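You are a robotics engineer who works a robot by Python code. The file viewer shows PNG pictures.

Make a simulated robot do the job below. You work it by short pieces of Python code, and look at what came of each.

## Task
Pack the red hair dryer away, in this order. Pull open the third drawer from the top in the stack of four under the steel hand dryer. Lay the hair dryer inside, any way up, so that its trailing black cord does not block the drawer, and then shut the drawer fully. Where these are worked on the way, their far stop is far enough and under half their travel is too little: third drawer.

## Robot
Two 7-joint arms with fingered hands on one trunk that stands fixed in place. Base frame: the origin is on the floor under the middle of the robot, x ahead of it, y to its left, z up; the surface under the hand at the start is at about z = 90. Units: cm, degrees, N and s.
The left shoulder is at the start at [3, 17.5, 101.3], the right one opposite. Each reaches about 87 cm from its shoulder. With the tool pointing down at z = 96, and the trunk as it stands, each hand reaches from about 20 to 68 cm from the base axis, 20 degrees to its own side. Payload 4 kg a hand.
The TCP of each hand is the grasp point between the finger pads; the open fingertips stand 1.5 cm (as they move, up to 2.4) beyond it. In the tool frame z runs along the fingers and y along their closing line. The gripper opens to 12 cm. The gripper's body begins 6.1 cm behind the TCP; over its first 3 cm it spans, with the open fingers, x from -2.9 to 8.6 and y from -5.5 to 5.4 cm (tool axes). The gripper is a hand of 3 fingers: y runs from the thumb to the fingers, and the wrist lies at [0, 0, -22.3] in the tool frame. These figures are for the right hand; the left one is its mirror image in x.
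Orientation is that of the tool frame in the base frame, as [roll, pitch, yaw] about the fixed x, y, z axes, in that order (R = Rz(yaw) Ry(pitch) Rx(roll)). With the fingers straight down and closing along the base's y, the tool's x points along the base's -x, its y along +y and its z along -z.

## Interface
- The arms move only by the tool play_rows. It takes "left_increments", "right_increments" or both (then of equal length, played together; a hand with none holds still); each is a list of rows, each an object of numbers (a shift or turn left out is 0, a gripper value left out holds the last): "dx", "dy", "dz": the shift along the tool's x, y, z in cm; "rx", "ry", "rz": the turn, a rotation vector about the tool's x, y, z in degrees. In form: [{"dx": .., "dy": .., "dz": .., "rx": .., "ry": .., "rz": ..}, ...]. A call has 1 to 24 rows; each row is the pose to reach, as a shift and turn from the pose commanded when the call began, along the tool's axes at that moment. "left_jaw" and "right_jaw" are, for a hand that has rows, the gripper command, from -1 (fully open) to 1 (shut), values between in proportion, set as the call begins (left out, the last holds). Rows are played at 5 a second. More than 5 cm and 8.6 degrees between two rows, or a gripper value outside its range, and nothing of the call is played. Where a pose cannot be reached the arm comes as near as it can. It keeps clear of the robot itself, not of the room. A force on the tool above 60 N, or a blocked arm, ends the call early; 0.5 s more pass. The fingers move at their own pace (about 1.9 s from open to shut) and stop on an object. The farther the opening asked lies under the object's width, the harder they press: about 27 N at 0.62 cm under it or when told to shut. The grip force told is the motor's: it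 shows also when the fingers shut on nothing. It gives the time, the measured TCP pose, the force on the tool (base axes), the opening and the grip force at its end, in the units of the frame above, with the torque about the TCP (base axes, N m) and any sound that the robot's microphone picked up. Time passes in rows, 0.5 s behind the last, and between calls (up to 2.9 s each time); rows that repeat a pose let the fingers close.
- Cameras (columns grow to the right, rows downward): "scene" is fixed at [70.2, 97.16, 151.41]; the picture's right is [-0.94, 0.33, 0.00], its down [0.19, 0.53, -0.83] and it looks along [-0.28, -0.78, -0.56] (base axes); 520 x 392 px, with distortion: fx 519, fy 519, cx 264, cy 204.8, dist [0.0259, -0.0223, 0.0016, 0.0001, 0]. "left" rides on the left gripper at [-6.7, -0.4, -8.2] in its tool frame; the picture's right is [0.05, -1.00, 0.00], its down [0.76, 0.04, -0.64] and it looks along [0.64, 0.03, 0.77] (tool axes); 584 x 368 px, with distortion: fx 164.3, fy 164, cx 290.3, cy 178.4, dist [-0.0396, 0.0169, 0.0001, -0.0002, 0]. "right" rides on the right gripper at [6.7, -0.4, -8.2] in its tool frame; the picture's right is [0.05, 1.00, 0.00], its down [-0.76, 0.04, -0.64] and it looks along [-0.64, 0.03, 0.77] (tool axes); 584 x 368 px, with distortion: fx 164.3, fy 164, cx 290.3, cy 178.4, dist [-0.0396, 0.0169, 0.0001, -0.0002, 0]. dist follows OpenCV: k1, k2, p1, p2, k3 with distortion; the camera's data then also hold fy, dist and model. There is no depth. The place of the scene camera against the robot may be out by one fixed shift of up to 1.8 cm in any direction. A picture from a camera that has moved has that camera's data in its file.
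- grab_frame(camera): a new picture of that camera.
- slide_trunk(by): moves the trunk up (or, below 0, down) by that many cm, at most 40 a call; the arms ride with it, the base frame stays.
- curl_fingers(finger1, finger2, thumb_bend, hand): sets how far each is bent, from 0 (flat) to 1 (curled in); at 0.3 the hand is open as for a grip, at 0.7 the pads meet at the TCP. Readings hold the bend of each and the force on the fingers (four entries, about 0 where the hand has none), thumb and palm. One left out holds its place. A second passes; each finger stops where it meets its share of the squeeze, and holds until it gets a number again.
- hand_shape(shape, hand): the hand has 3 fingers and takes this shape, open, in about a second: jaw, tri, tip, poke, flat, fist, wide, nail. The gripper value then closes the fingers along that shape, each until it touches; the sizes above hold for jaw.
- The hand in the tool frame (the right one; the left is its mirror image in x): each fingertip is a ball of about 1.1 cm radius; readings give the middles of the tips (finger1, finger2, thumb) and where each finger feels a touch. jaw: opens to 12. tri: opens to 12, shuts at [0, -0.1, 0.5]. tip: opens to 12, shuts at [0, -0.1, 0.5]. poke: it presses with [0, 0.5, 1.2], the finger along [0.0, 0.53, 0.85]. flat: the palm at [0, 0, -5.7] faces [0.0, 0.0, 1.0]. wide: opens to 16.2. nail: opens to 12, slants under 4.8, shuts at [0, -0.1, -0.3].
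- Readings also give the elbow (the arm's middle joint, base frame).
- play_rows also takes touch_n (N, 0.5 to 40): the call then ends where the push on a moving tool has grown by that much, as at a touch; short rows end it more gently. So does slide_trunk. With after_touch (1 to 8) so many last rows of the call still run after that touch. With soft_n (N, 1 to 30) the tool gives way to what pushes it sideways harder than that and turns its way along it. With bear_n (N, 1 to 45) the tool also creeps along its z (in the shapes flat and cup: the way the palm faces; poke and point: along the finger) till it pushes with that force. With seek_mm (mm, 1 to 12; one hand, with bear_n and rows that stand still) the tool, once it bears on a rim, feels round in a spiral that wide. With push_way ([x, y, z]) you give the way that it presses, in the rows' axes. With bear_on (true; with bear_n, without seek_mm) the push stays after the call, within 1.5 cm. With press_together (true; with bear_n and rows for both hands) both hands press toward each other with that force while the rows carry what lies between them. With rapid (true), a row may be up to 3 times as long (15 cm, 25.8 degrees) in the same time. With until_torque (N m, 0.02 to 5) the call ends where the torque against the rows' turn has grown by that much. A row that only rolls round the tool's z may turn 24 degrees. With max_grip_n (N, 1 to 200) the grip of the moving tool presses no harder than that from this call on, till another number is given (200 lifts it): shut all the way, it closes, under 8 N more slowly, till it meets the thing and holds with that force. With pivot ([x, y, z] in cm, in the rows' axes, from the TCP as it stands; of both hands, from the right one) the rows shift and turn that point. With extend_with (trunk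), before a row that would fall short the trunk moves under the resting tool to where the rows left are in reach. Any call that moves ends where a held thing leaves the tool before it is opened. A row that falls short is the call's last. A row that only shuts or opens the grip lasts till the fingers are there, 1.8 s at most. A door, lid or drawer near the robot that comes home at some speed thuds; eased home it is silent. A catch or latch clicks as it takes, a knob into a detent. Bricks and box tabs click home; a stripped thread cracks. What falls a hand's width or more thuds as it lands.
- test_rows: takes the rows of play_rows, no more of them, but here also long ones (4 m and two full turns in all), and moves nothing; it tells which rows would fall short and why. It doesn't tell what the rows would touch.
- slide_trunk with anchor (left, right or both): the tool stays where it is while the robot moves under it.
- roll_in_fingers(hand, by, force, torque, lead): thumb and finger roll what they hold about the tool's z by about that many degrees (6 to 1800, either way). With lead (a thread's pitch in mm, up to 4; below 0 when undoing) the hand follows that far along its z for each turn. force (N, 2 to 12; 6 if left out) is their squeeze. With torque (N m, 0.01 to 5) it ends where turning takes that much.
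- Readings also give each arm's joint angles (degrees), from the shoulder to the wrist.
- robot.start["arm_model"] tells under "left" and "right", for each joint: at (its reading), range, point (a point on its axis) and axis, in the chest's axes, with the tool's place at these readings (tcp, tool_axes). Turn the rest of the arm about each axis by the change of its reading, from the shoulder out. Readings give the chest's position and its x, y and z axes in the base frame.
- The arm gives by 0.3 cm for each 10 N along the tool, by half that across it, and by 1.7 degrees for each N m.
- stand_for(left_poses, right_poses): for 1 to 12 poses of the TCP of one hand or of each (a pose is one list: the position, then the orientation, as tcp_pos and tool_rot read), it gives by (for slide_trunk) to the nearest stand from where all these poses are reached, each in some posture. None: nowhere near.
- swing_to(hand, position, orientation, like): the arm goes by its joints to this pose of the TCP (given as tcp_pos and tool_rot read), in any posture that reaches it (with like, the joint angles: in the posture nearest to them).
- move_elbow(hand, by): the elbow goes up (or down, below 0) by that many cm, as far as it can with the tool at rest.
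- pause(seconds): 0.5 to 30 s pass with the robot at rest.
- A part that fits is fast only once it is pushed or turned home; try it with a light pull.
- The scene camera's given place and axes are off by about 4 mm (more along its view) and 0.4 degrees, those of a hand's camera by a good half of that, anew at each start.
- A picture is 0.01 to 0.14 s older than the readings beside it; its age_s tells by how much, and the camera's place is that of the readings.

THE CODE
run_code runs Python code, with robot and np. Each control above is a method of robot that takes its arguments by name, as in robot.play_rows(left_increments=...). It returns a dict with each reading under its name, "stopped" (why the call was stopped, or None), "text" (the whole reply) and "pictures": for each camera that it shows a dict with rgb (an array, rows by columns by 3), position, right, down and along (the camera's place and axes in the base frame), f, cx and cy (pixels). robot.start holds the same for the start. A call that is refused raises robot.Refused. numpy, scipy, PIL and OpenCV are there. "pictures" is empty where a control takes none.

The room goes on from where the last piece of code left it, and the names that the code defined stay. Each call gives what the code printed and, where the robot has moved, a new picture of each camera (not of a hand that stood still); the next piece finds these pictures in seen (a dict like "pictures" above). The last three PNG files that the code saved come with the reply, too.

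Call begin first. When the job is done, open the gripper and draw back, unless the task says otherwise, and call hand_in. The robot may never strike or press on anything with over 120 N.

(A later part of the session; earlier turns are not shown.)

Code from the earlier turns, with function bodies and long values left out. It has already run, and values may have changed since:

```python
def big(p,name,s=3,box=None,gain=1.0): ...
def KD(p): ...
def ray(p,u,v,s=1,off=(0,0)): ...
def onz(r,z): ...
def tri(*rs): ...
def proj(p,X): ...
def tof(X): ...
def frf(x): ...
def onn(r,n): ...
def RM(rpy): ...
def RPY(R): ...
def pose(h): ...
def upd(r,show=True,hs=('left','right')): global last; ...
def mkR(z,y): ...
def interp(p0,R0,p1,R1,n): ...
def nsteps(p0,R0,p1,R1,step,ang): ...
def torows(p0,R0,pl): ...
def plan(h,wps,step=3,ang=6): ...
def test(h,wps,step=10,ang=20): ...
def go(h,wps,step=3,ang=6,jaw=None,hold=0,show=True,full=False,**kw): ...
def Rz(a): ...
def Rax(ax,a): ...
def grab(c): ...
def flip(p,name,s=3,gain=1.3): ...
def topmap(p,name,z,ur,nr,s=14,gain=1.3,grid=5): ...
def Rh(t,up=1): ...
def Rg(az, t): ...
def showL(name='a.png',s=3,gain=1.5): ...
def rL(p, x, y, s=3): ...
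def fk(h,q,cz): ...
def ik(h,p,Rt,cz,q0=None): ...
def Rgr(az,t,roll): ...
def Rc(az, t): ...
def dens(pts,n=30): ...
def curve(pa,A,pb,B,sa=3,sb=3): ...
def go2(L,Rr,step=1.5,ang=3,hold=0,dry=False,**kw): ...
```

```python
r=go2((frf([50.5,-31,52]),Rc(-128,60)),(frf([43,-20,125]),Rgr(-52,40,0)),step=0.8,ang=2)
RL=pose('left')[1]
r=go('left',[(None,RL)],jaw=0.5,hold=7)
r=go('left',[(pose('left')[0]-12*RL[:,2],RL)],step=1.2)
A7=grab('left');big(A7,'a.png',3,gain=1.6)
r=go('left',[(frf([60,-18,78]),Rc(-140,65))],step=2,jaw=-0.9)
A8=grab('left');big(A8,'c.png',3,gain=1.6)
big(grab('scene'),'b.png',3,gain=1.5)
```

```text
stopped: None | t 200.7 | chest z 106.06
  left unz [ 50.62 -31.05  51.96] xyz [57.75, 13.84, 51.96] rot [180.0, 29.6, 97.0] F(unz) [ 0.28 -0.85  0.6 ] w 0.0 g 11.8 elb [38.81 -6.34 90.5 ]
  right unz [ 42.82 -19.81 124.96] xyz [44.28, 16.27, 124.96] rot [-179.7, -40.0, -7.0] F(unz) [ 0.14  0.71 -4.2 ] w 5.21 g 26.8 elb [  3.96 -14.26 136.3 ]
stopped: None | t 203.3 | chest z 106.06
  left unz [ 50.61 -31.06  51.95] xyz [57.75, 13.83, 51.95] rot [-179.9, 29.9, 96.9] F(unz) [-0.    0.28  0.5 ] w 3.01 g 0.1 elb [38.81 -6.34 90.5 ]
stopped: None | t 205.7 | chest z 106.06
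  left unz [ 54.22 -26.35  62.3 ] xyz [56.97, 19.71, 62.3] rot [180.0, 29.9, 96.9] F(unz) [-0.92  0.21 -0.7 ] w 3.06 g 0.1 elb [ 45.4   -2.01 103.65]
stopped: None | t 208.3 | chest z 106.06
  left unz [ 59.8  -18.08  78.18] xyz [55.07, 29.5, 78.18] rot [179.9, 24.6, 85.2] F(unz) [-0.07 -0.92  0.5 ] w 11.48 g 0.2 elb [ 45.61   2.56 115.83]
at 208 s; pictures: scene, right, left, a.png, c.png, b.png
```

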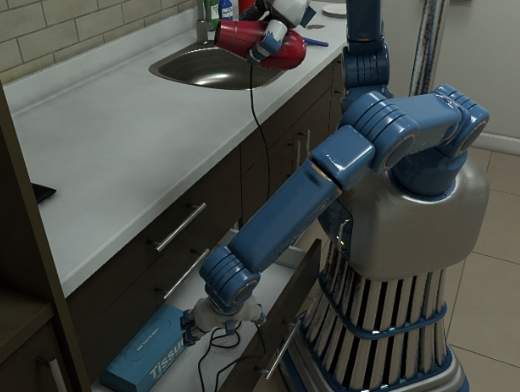

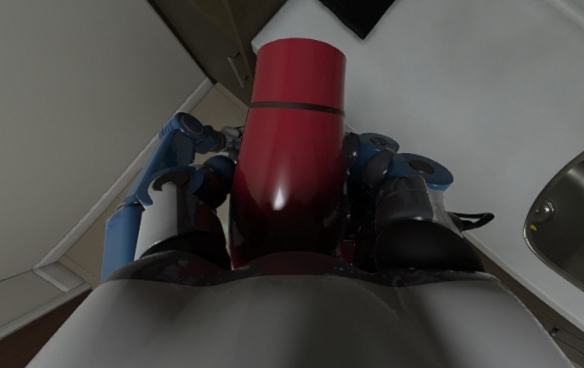

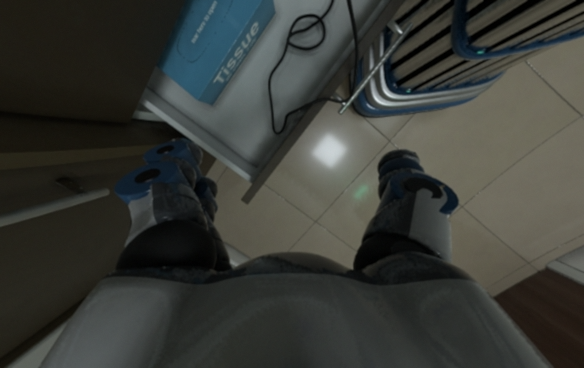

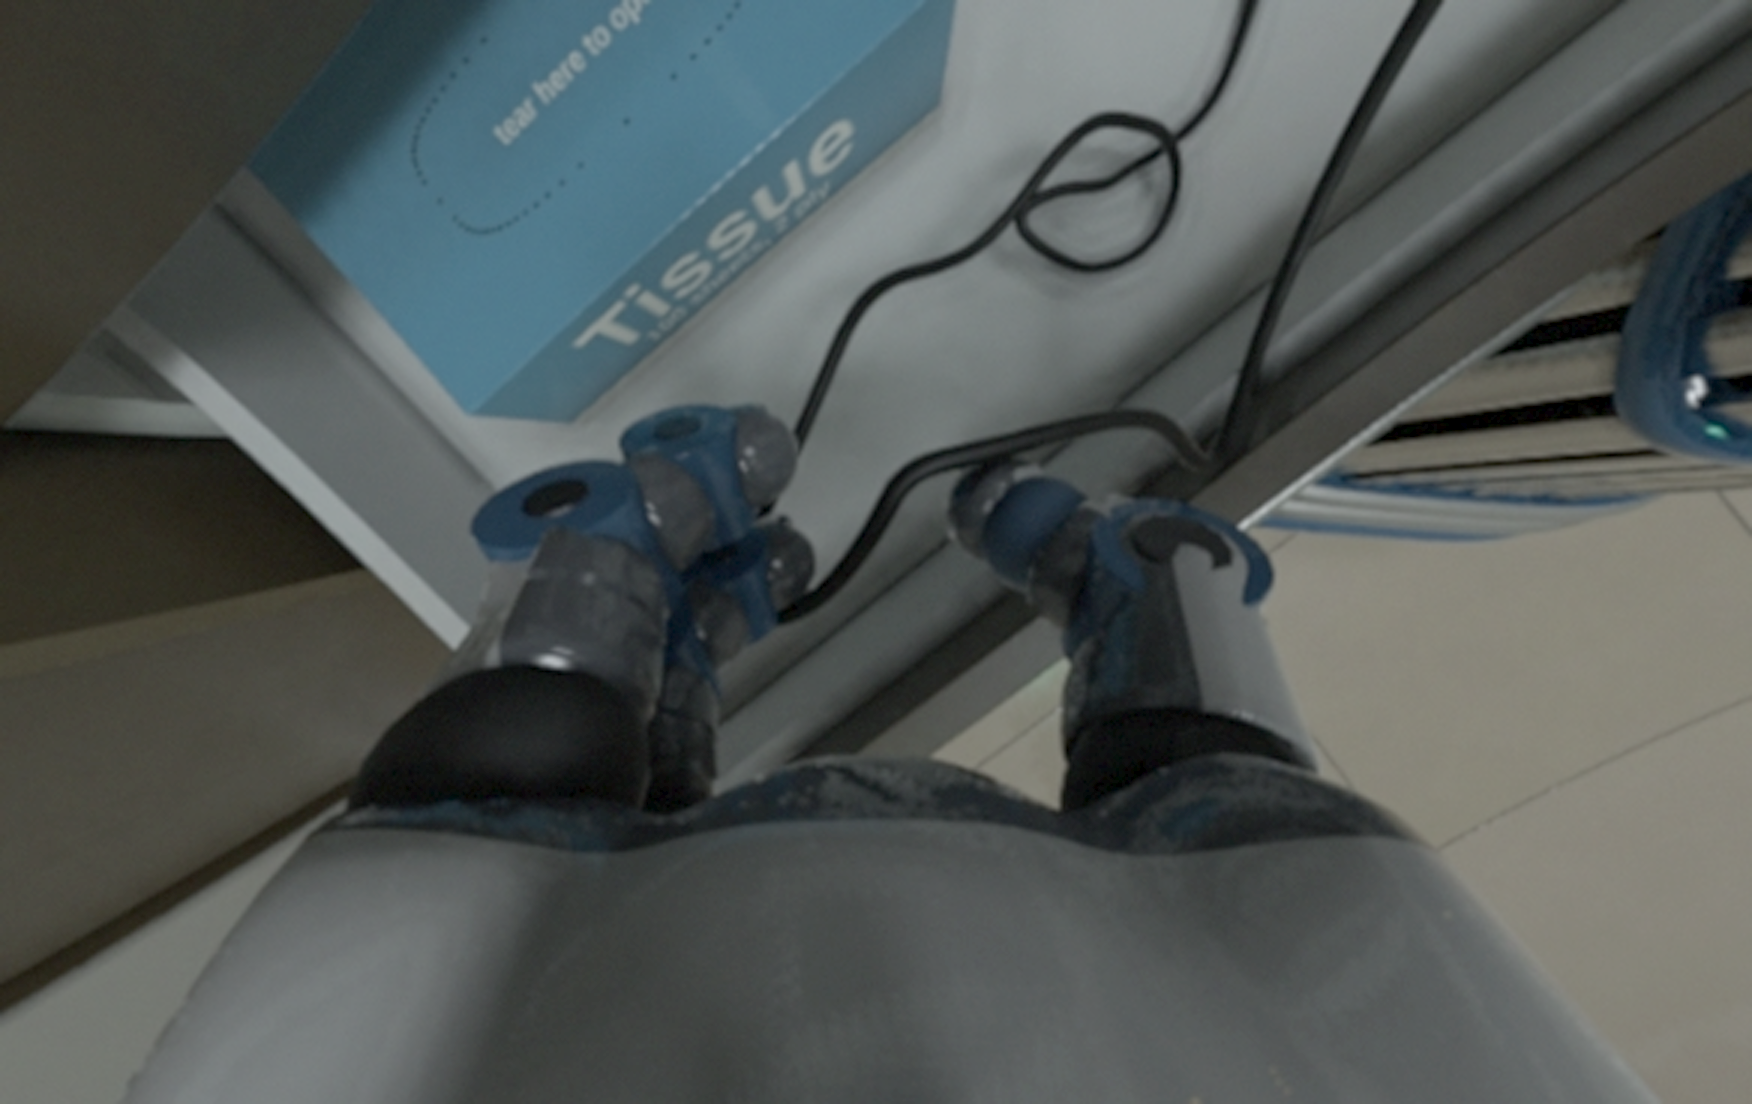

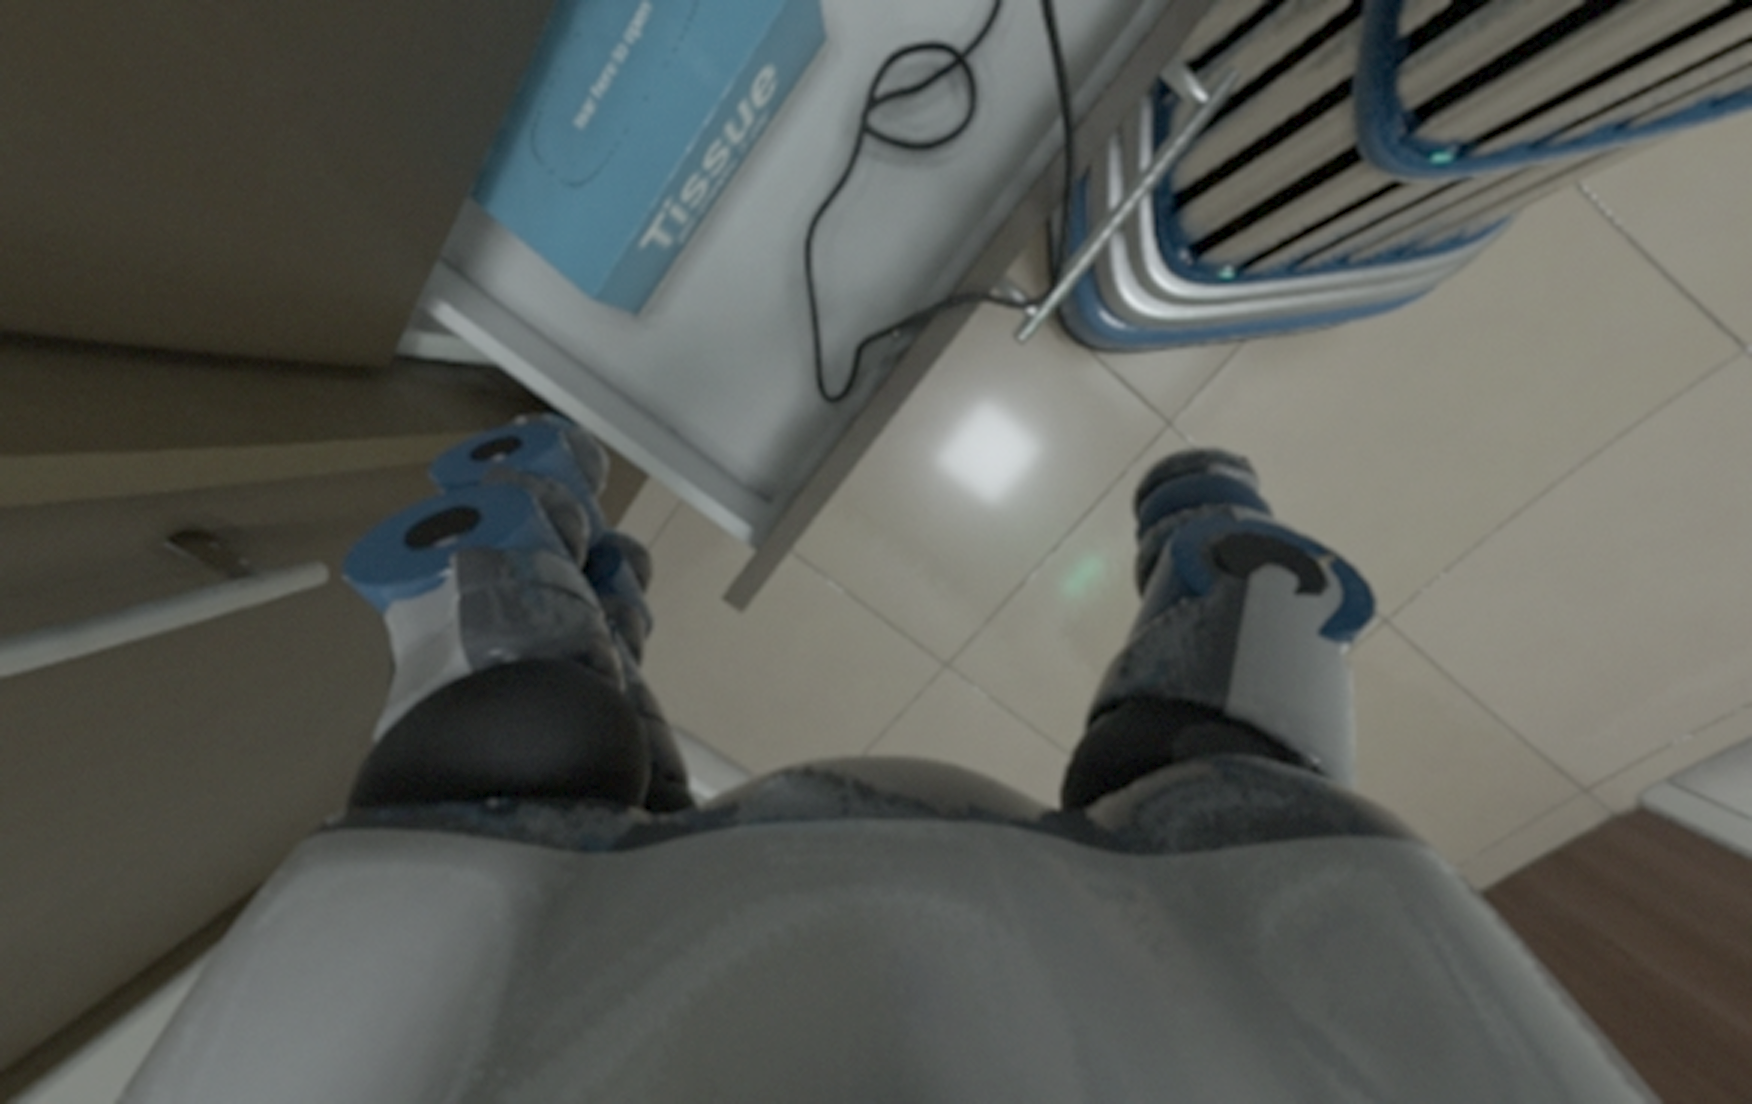

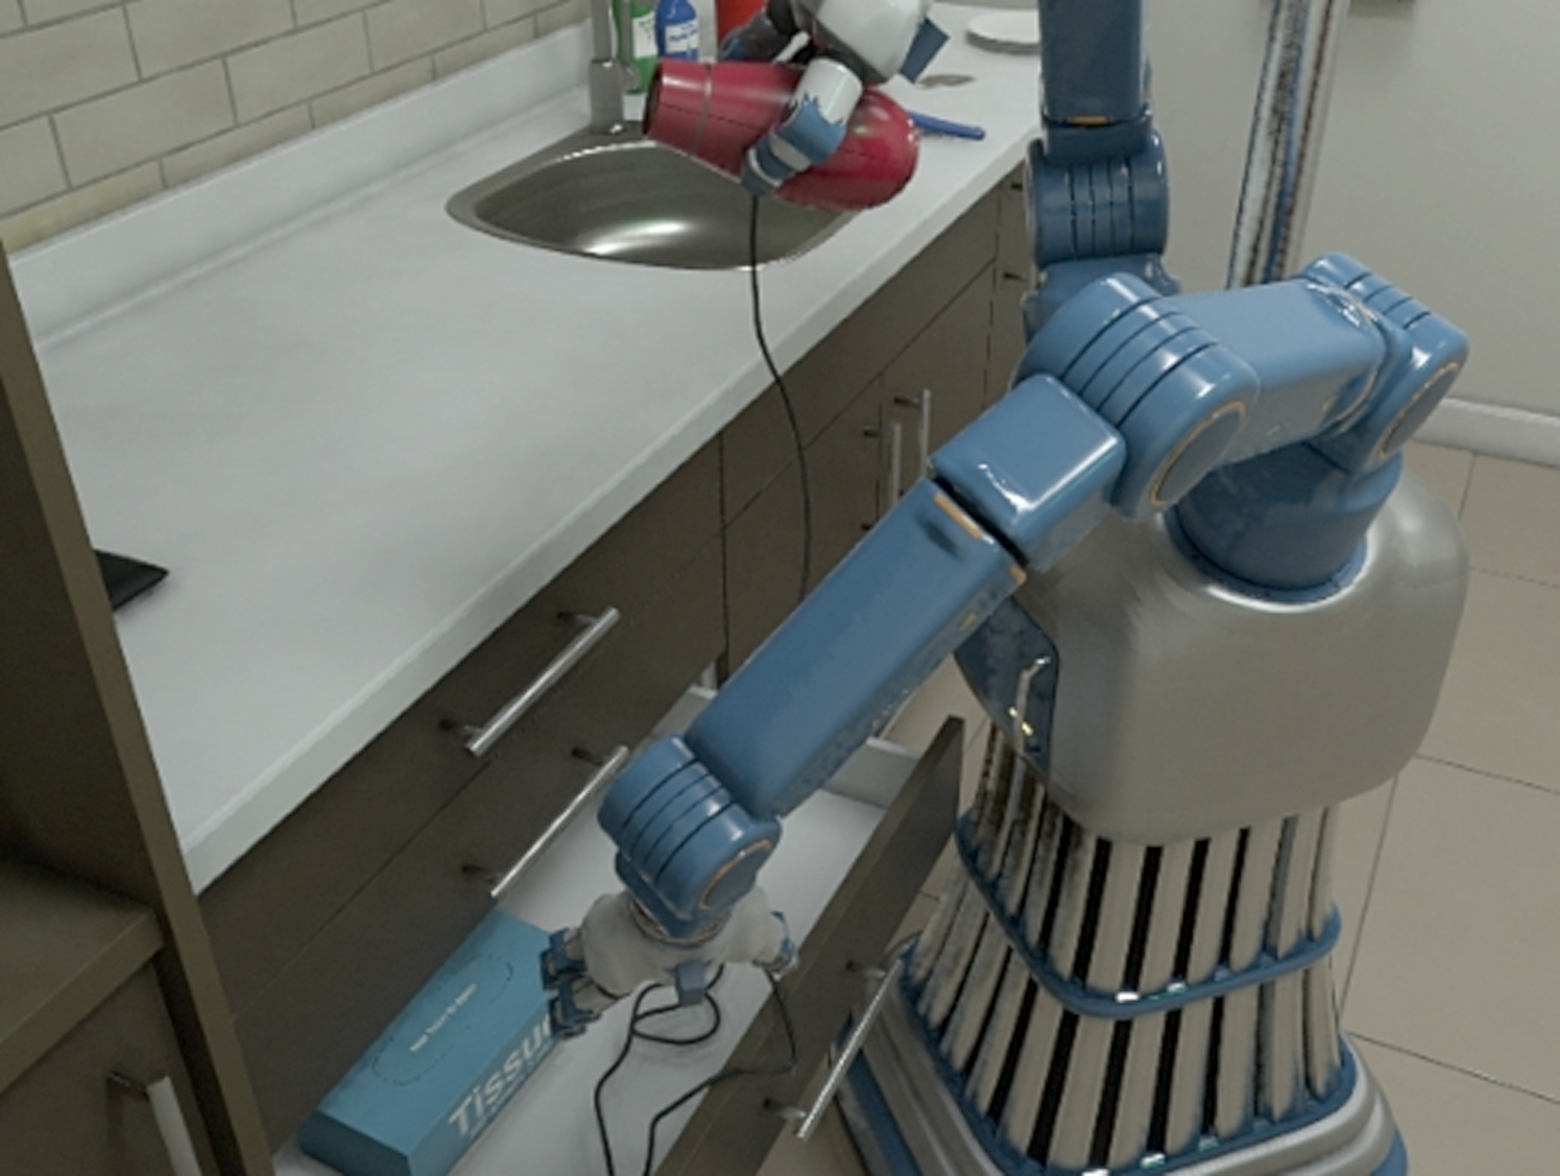

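```python
r=go('left',[(frf([50,0,88]),Rc(-120,25))],step=2.5,ang=4)
r=go('right',[(frf([36,-34,128]),Rg(-55,38))],step=1,ang=2)
upd(robot.pause(seconds=1),False)
A8=grab('left');big(A8,'a.png',4,(110,0,480,280),gain=1.6)
big(grab('scene'),'b.png',3,gain=1.5)
```

```text
stopped: None | t 211.3 | chest z 106.06
  left unz [49.89  0.04 87.95] xyz [35.25, 35.31, 87.95] rot [-179.7, 65.3, 105.2] F(unz) [ 0.35 -0.35 -0.4 ] w 11.48 g 0.0 elb [ 41.23  22.71 121.39]
stopped: None | t 215.5 | chest z 106.06
  right unz [ 36.06 -33.84 128.09] xyz [49.42, 1.57, 128.09] rot [179.4, -38.1, -9.9] F(unz) [ 0.28  0.28 -3.1 ] w 5.17 g 26.9 elb [ -1.63 -19.91 137.78]
at 216 s; pictures: scene, right, left, a.png, b.png
```

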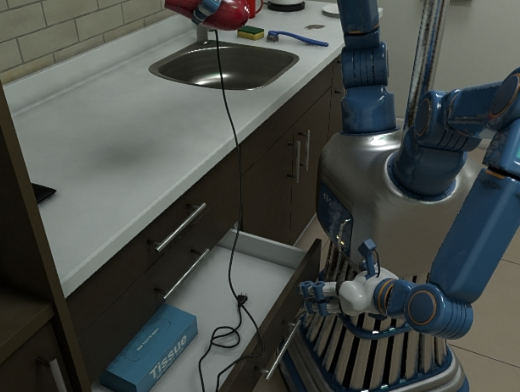

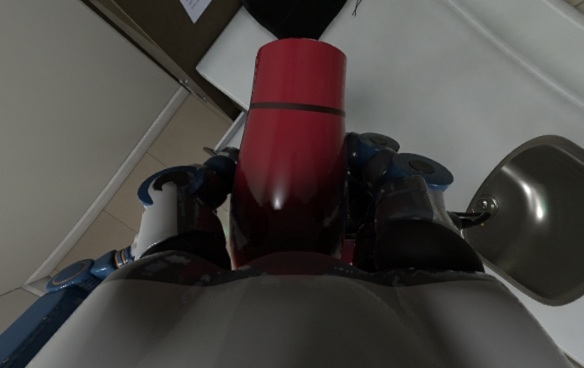

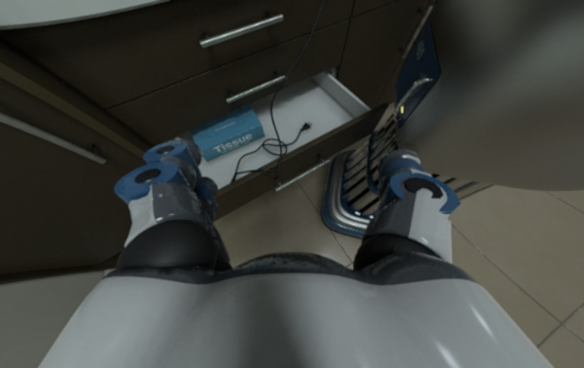

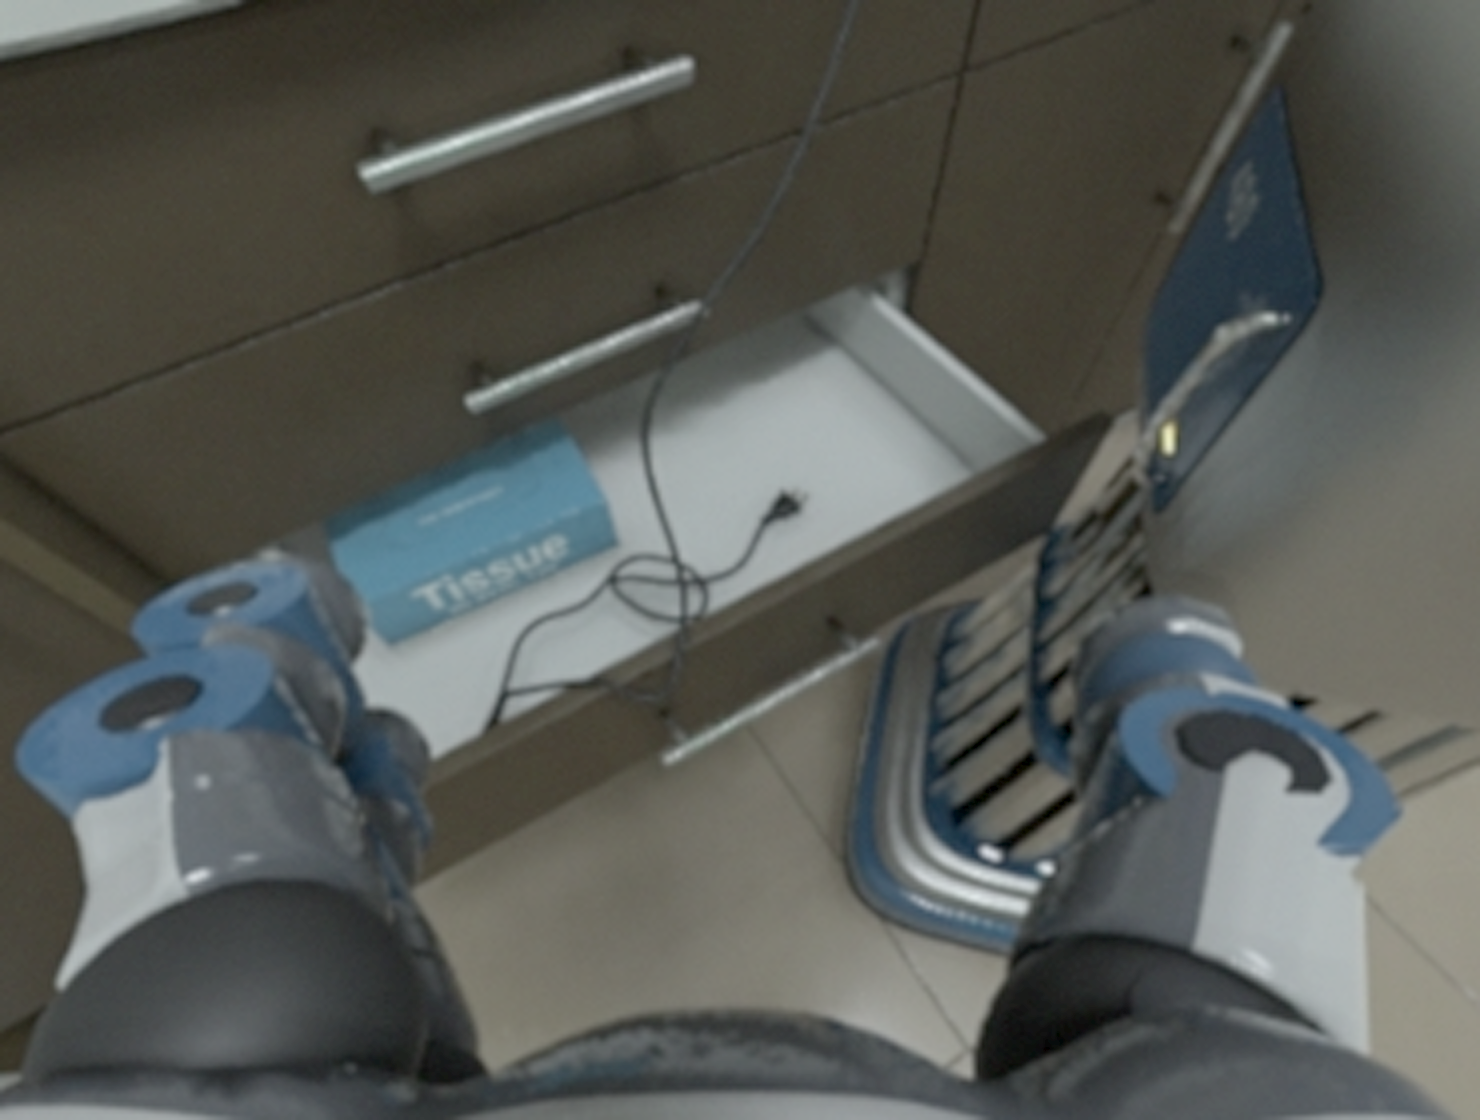

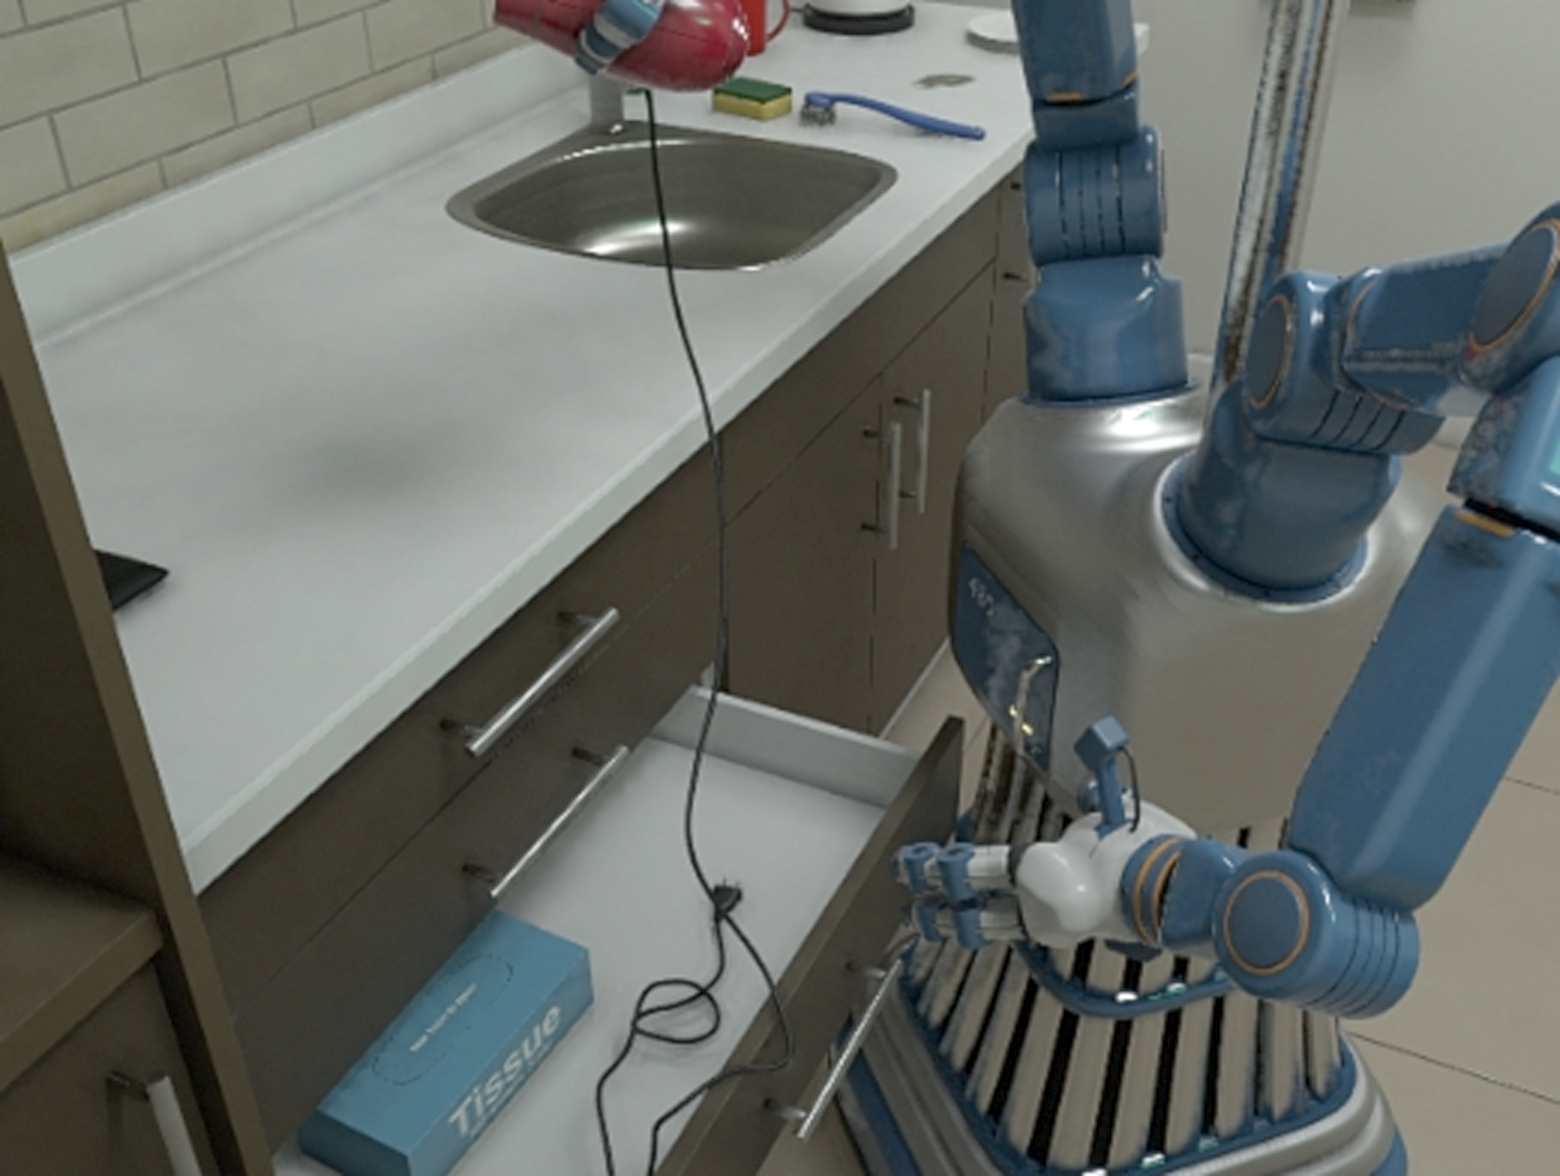

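```python
s6=grab('scene')
r=go('left',[(frf([58,-12,78]),Rc(-150,35))],step=2.5,ang=4)
A9=grab('left');big(A9,'a.png',4,(110,0,480,280),gain=2.0)
big(A8,'b.png',8,(215,70,330,200),gain=2.2)
```

```text
stopped: None | t 218.8 | chest z 106.06
  left unz [ 58.07 -12.03  78.  ] xyz [49.57, 32.55, 78.0] rot [179.8, 55.2, 74.9] F(unz) [0.78 0.21 0.4 ] w 11.48 g 0.2 elb [ 47.8    6.87 104.33]
at 219 s; pictures: scene, left, a.png, b.png
```

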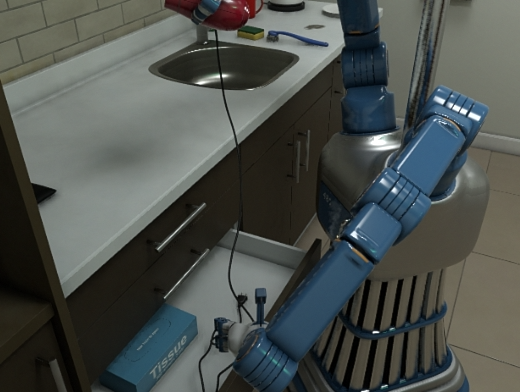

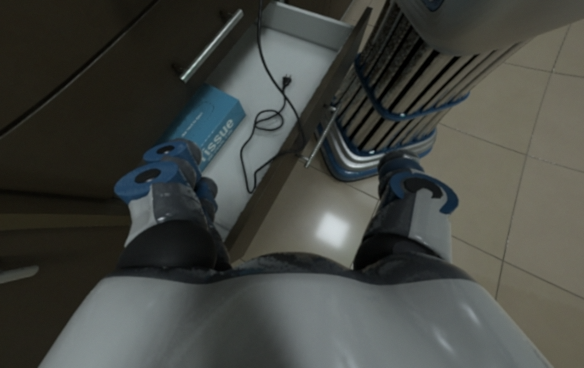

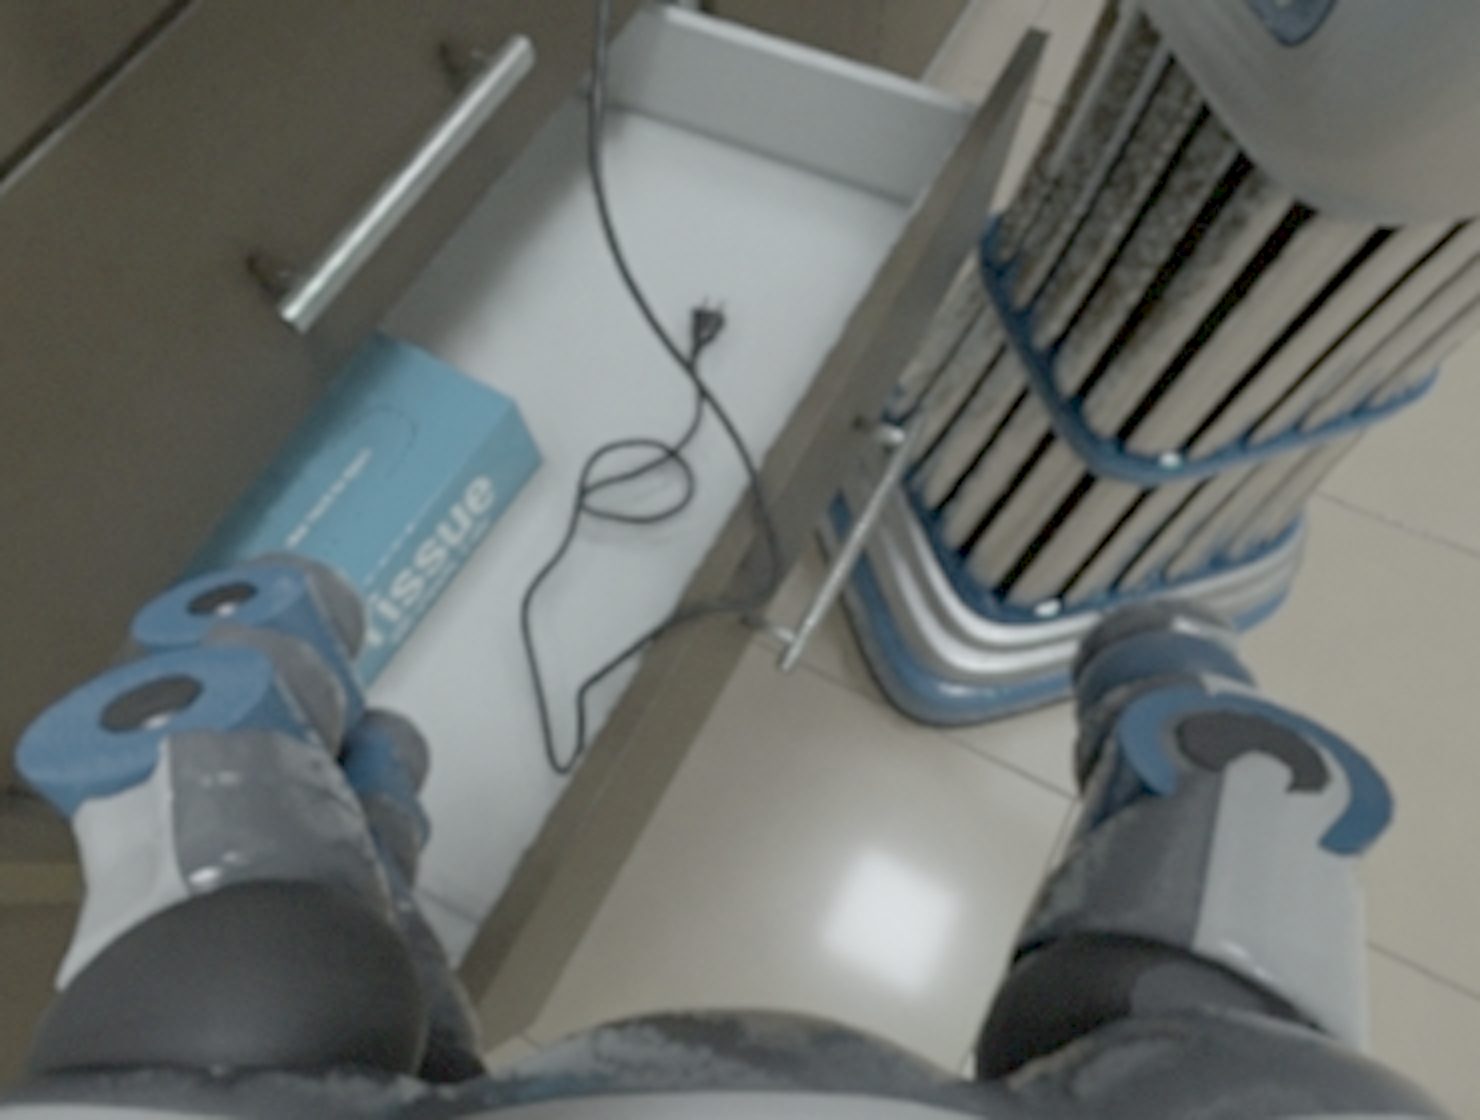

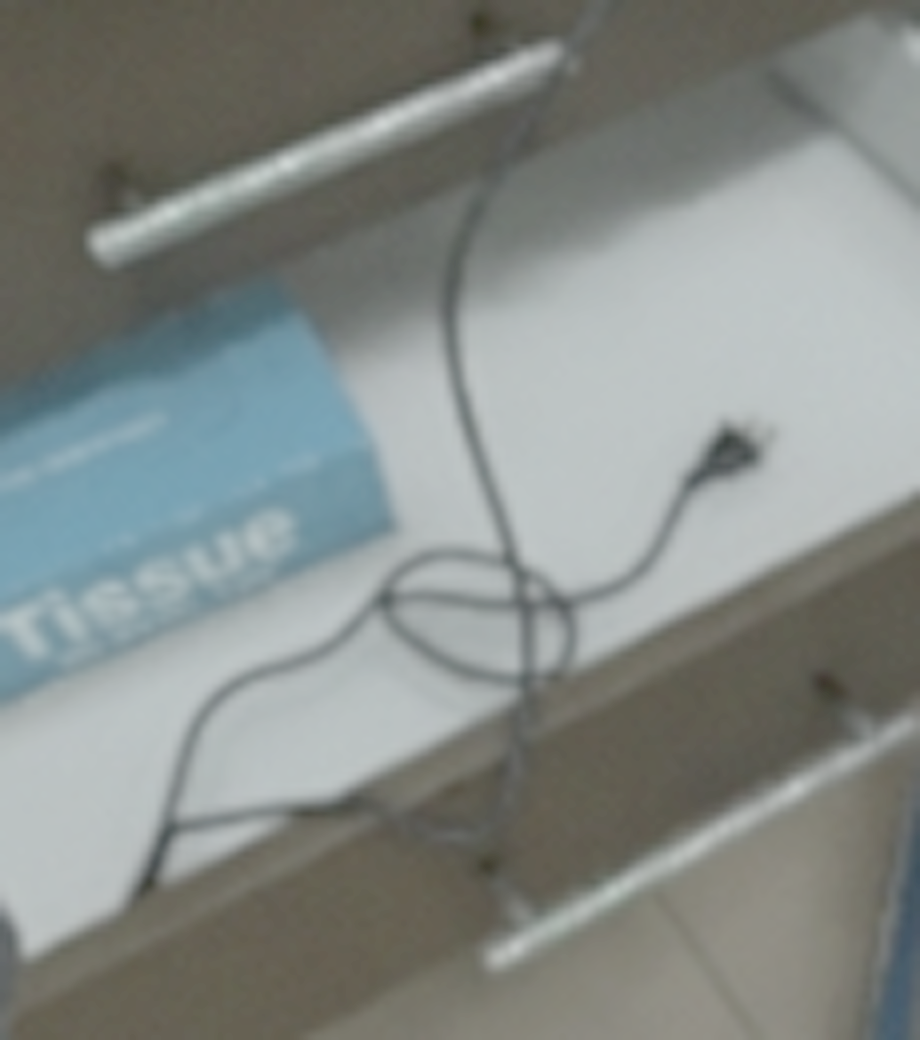

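```python
def unc(pts,s,off): return [((x+.5)/s-.5+off[0],(y+.5)/s-.5+off[1]) for x,y in pts]
c9=unc([(604,10),(597,100),(596,170),(612,250),(650,315),(700,385),(745,460),(768,520),(777,570),(762,602),(715,607),(675,618),(630,655),(585,690),(578,745),(562,771)],4,(110,0))
c8=unc([(850,0),(810,125),(760,230)],4,(110,0))+unc([(575,45),(520,130),(470,220),(450,300),(460,390),(490,490),(518,570),(530,650),(522,740),(508,810),(485,835),(440,835),(390,818),(355,800),(270,812),(175,828),(148,885)],8,(215,70))
C2=curve(A9,c9,A8,c8,1,1)
print(proj(s6,C2)*3+1)
```

```text
(260.625, 2.125) [ 34.57 -30.11  71.92] 0.0
(258.875, 24.625) [ 36.97 -29.34  70.53] 0.02
(258.625, 42.125) [ 38.59 -28.78  69.14] 0.02
(262.625, 62.125) [ 39.86 -27.79  66.98] 0.0
(272.125, 78.375) [ 40.64 -25.77  65.14] 0.0
(284.625, 95.875) [ 41.11 -23.19  62.59] 0.04
(295.875, 114.625) [ 42.08 -20.33  59.88] 0.01
(301.625, 129.625) [ 43.85 -18.08  58.5 ] 0.04
(303.875, 142.125) [ 45.45 -16.71  57.05] 0.01
(300.125, 150.125) [ 51.71 -14.49  67.34] 0.01
(288.375, 151.375) [ 49.15 -18.32  58.06] 0.0
(278.375, 154.125) [ 43.9  -26.32  37.5 ] 0.0
(267.125, 163.375) [ 53.48 -20.58  58.76] 0.01
(255.875, 172.125) [ 55.79 -22.12  57.42] 0.0
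(254.125, 185.875) [ 57.87 -22.09  54.91] 0.77
(250.125, 192.375) [ 58.8  -23.29  52.45] 2.11
[[ 690.89  758.89]
 [ 685.47  792.6 ]
 [ 682.43  820.3 ]
 [ 686.7   854.43]
 [ 705.31  885.68]
 [ 732.5   923.21]
 [ 759.92  967.58]
 [ 775.77 1005.04]
 [ 782.74 1038.35]
 [ 771.68 1012.95]
 [ 741.9  1057.02]
 [ 691.86 1140.97]
 [ 687.38 1082.5 ]
 [ 654.26 1110.57]
 [ 642.11 1154.63]
 [ 623.44 1179.71]]
at 219 s; pictures: none, as the robot has not moved
```

```python
RC=Rc(-112,45);zc=RC[:,2];pc=frf([40.7,-25.3,64.7]);print(tof(RC[:,0]))
r=test('left',[(pc-9*zc,RC),(pc,RC),(frf([42,-34,68]),RC),(frf([44,-35,55]),Rc(-120,55))],step=4,ang=8)
if 'every row is in reach' in r:
    r=go('left',[(pc-9*zc,RC)],step=2,ang=4,jaw=0.1,hold=2)
    B1=grab('left');big(B1,'a.png',3,gain=2)
    print(proj(B1,C2[:9])*3+1)
    r=go('left',[(pc-9*zc+5*RC[:,1],RC)],step=1.5,hold=1)
    B2=grab('left');big(B2,'b.png',3,gain=2)
    print(proj(B2,C2[:9])*3+1)
```

```text
[ 0.26  0.66 -0.71]
every row is in reach
left fingertips at the last pose, as now bent (base frame): [[62.8, 6.8, 55.4], [62.2, 9.3, 53.6], [49.2, 4.6, 54.7]]
stopped: None | t 221.4 | chest z 106.06
  left unz [ 43.08 -19.36  71.09] xyz [44.15, 16.77, 71.09] rot [180.0, 44.6, 113.2] F(unz) [-0.14  0.    0.6 ] w 5.44 g 0.1 elb [ 47.35  13.21 111.92]
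[[1027.74  -73.43]
 [ 937.26   67.05]
 [ 887.69  158.37]
 [ 864.54  256.78]
 [ 870.29  348.19]
 [ 888.88  439.33]
 [ 895.74  522.27]
 [ 880.57  584.43]
 [ 863.08  622.39]]
stopped: None | t 222.6 | chest z 106.06
  left unz [ 47.93 -21.36  71.17] xyz [49.0, 18.79, 71.17] rot [179.6, 45.0, 112.6] F(unz) [-0.71  0.   -0.5 ] w 5.44 g 0.1 elb [ 47.49  10.49 112.05]
[[1256.64  -95.28]
 [1134.5    58.12]
 [1065.56  152.15]
 [1019.99  252.  ]
 [1012.01  344.22]
 [1014.79  436.25]
 [1008.28  519.96]
 [ 987.7   582.65]
 [ 964.57  621.13]]
at 223 s; pictures: scene, left, a.png, b.png
```

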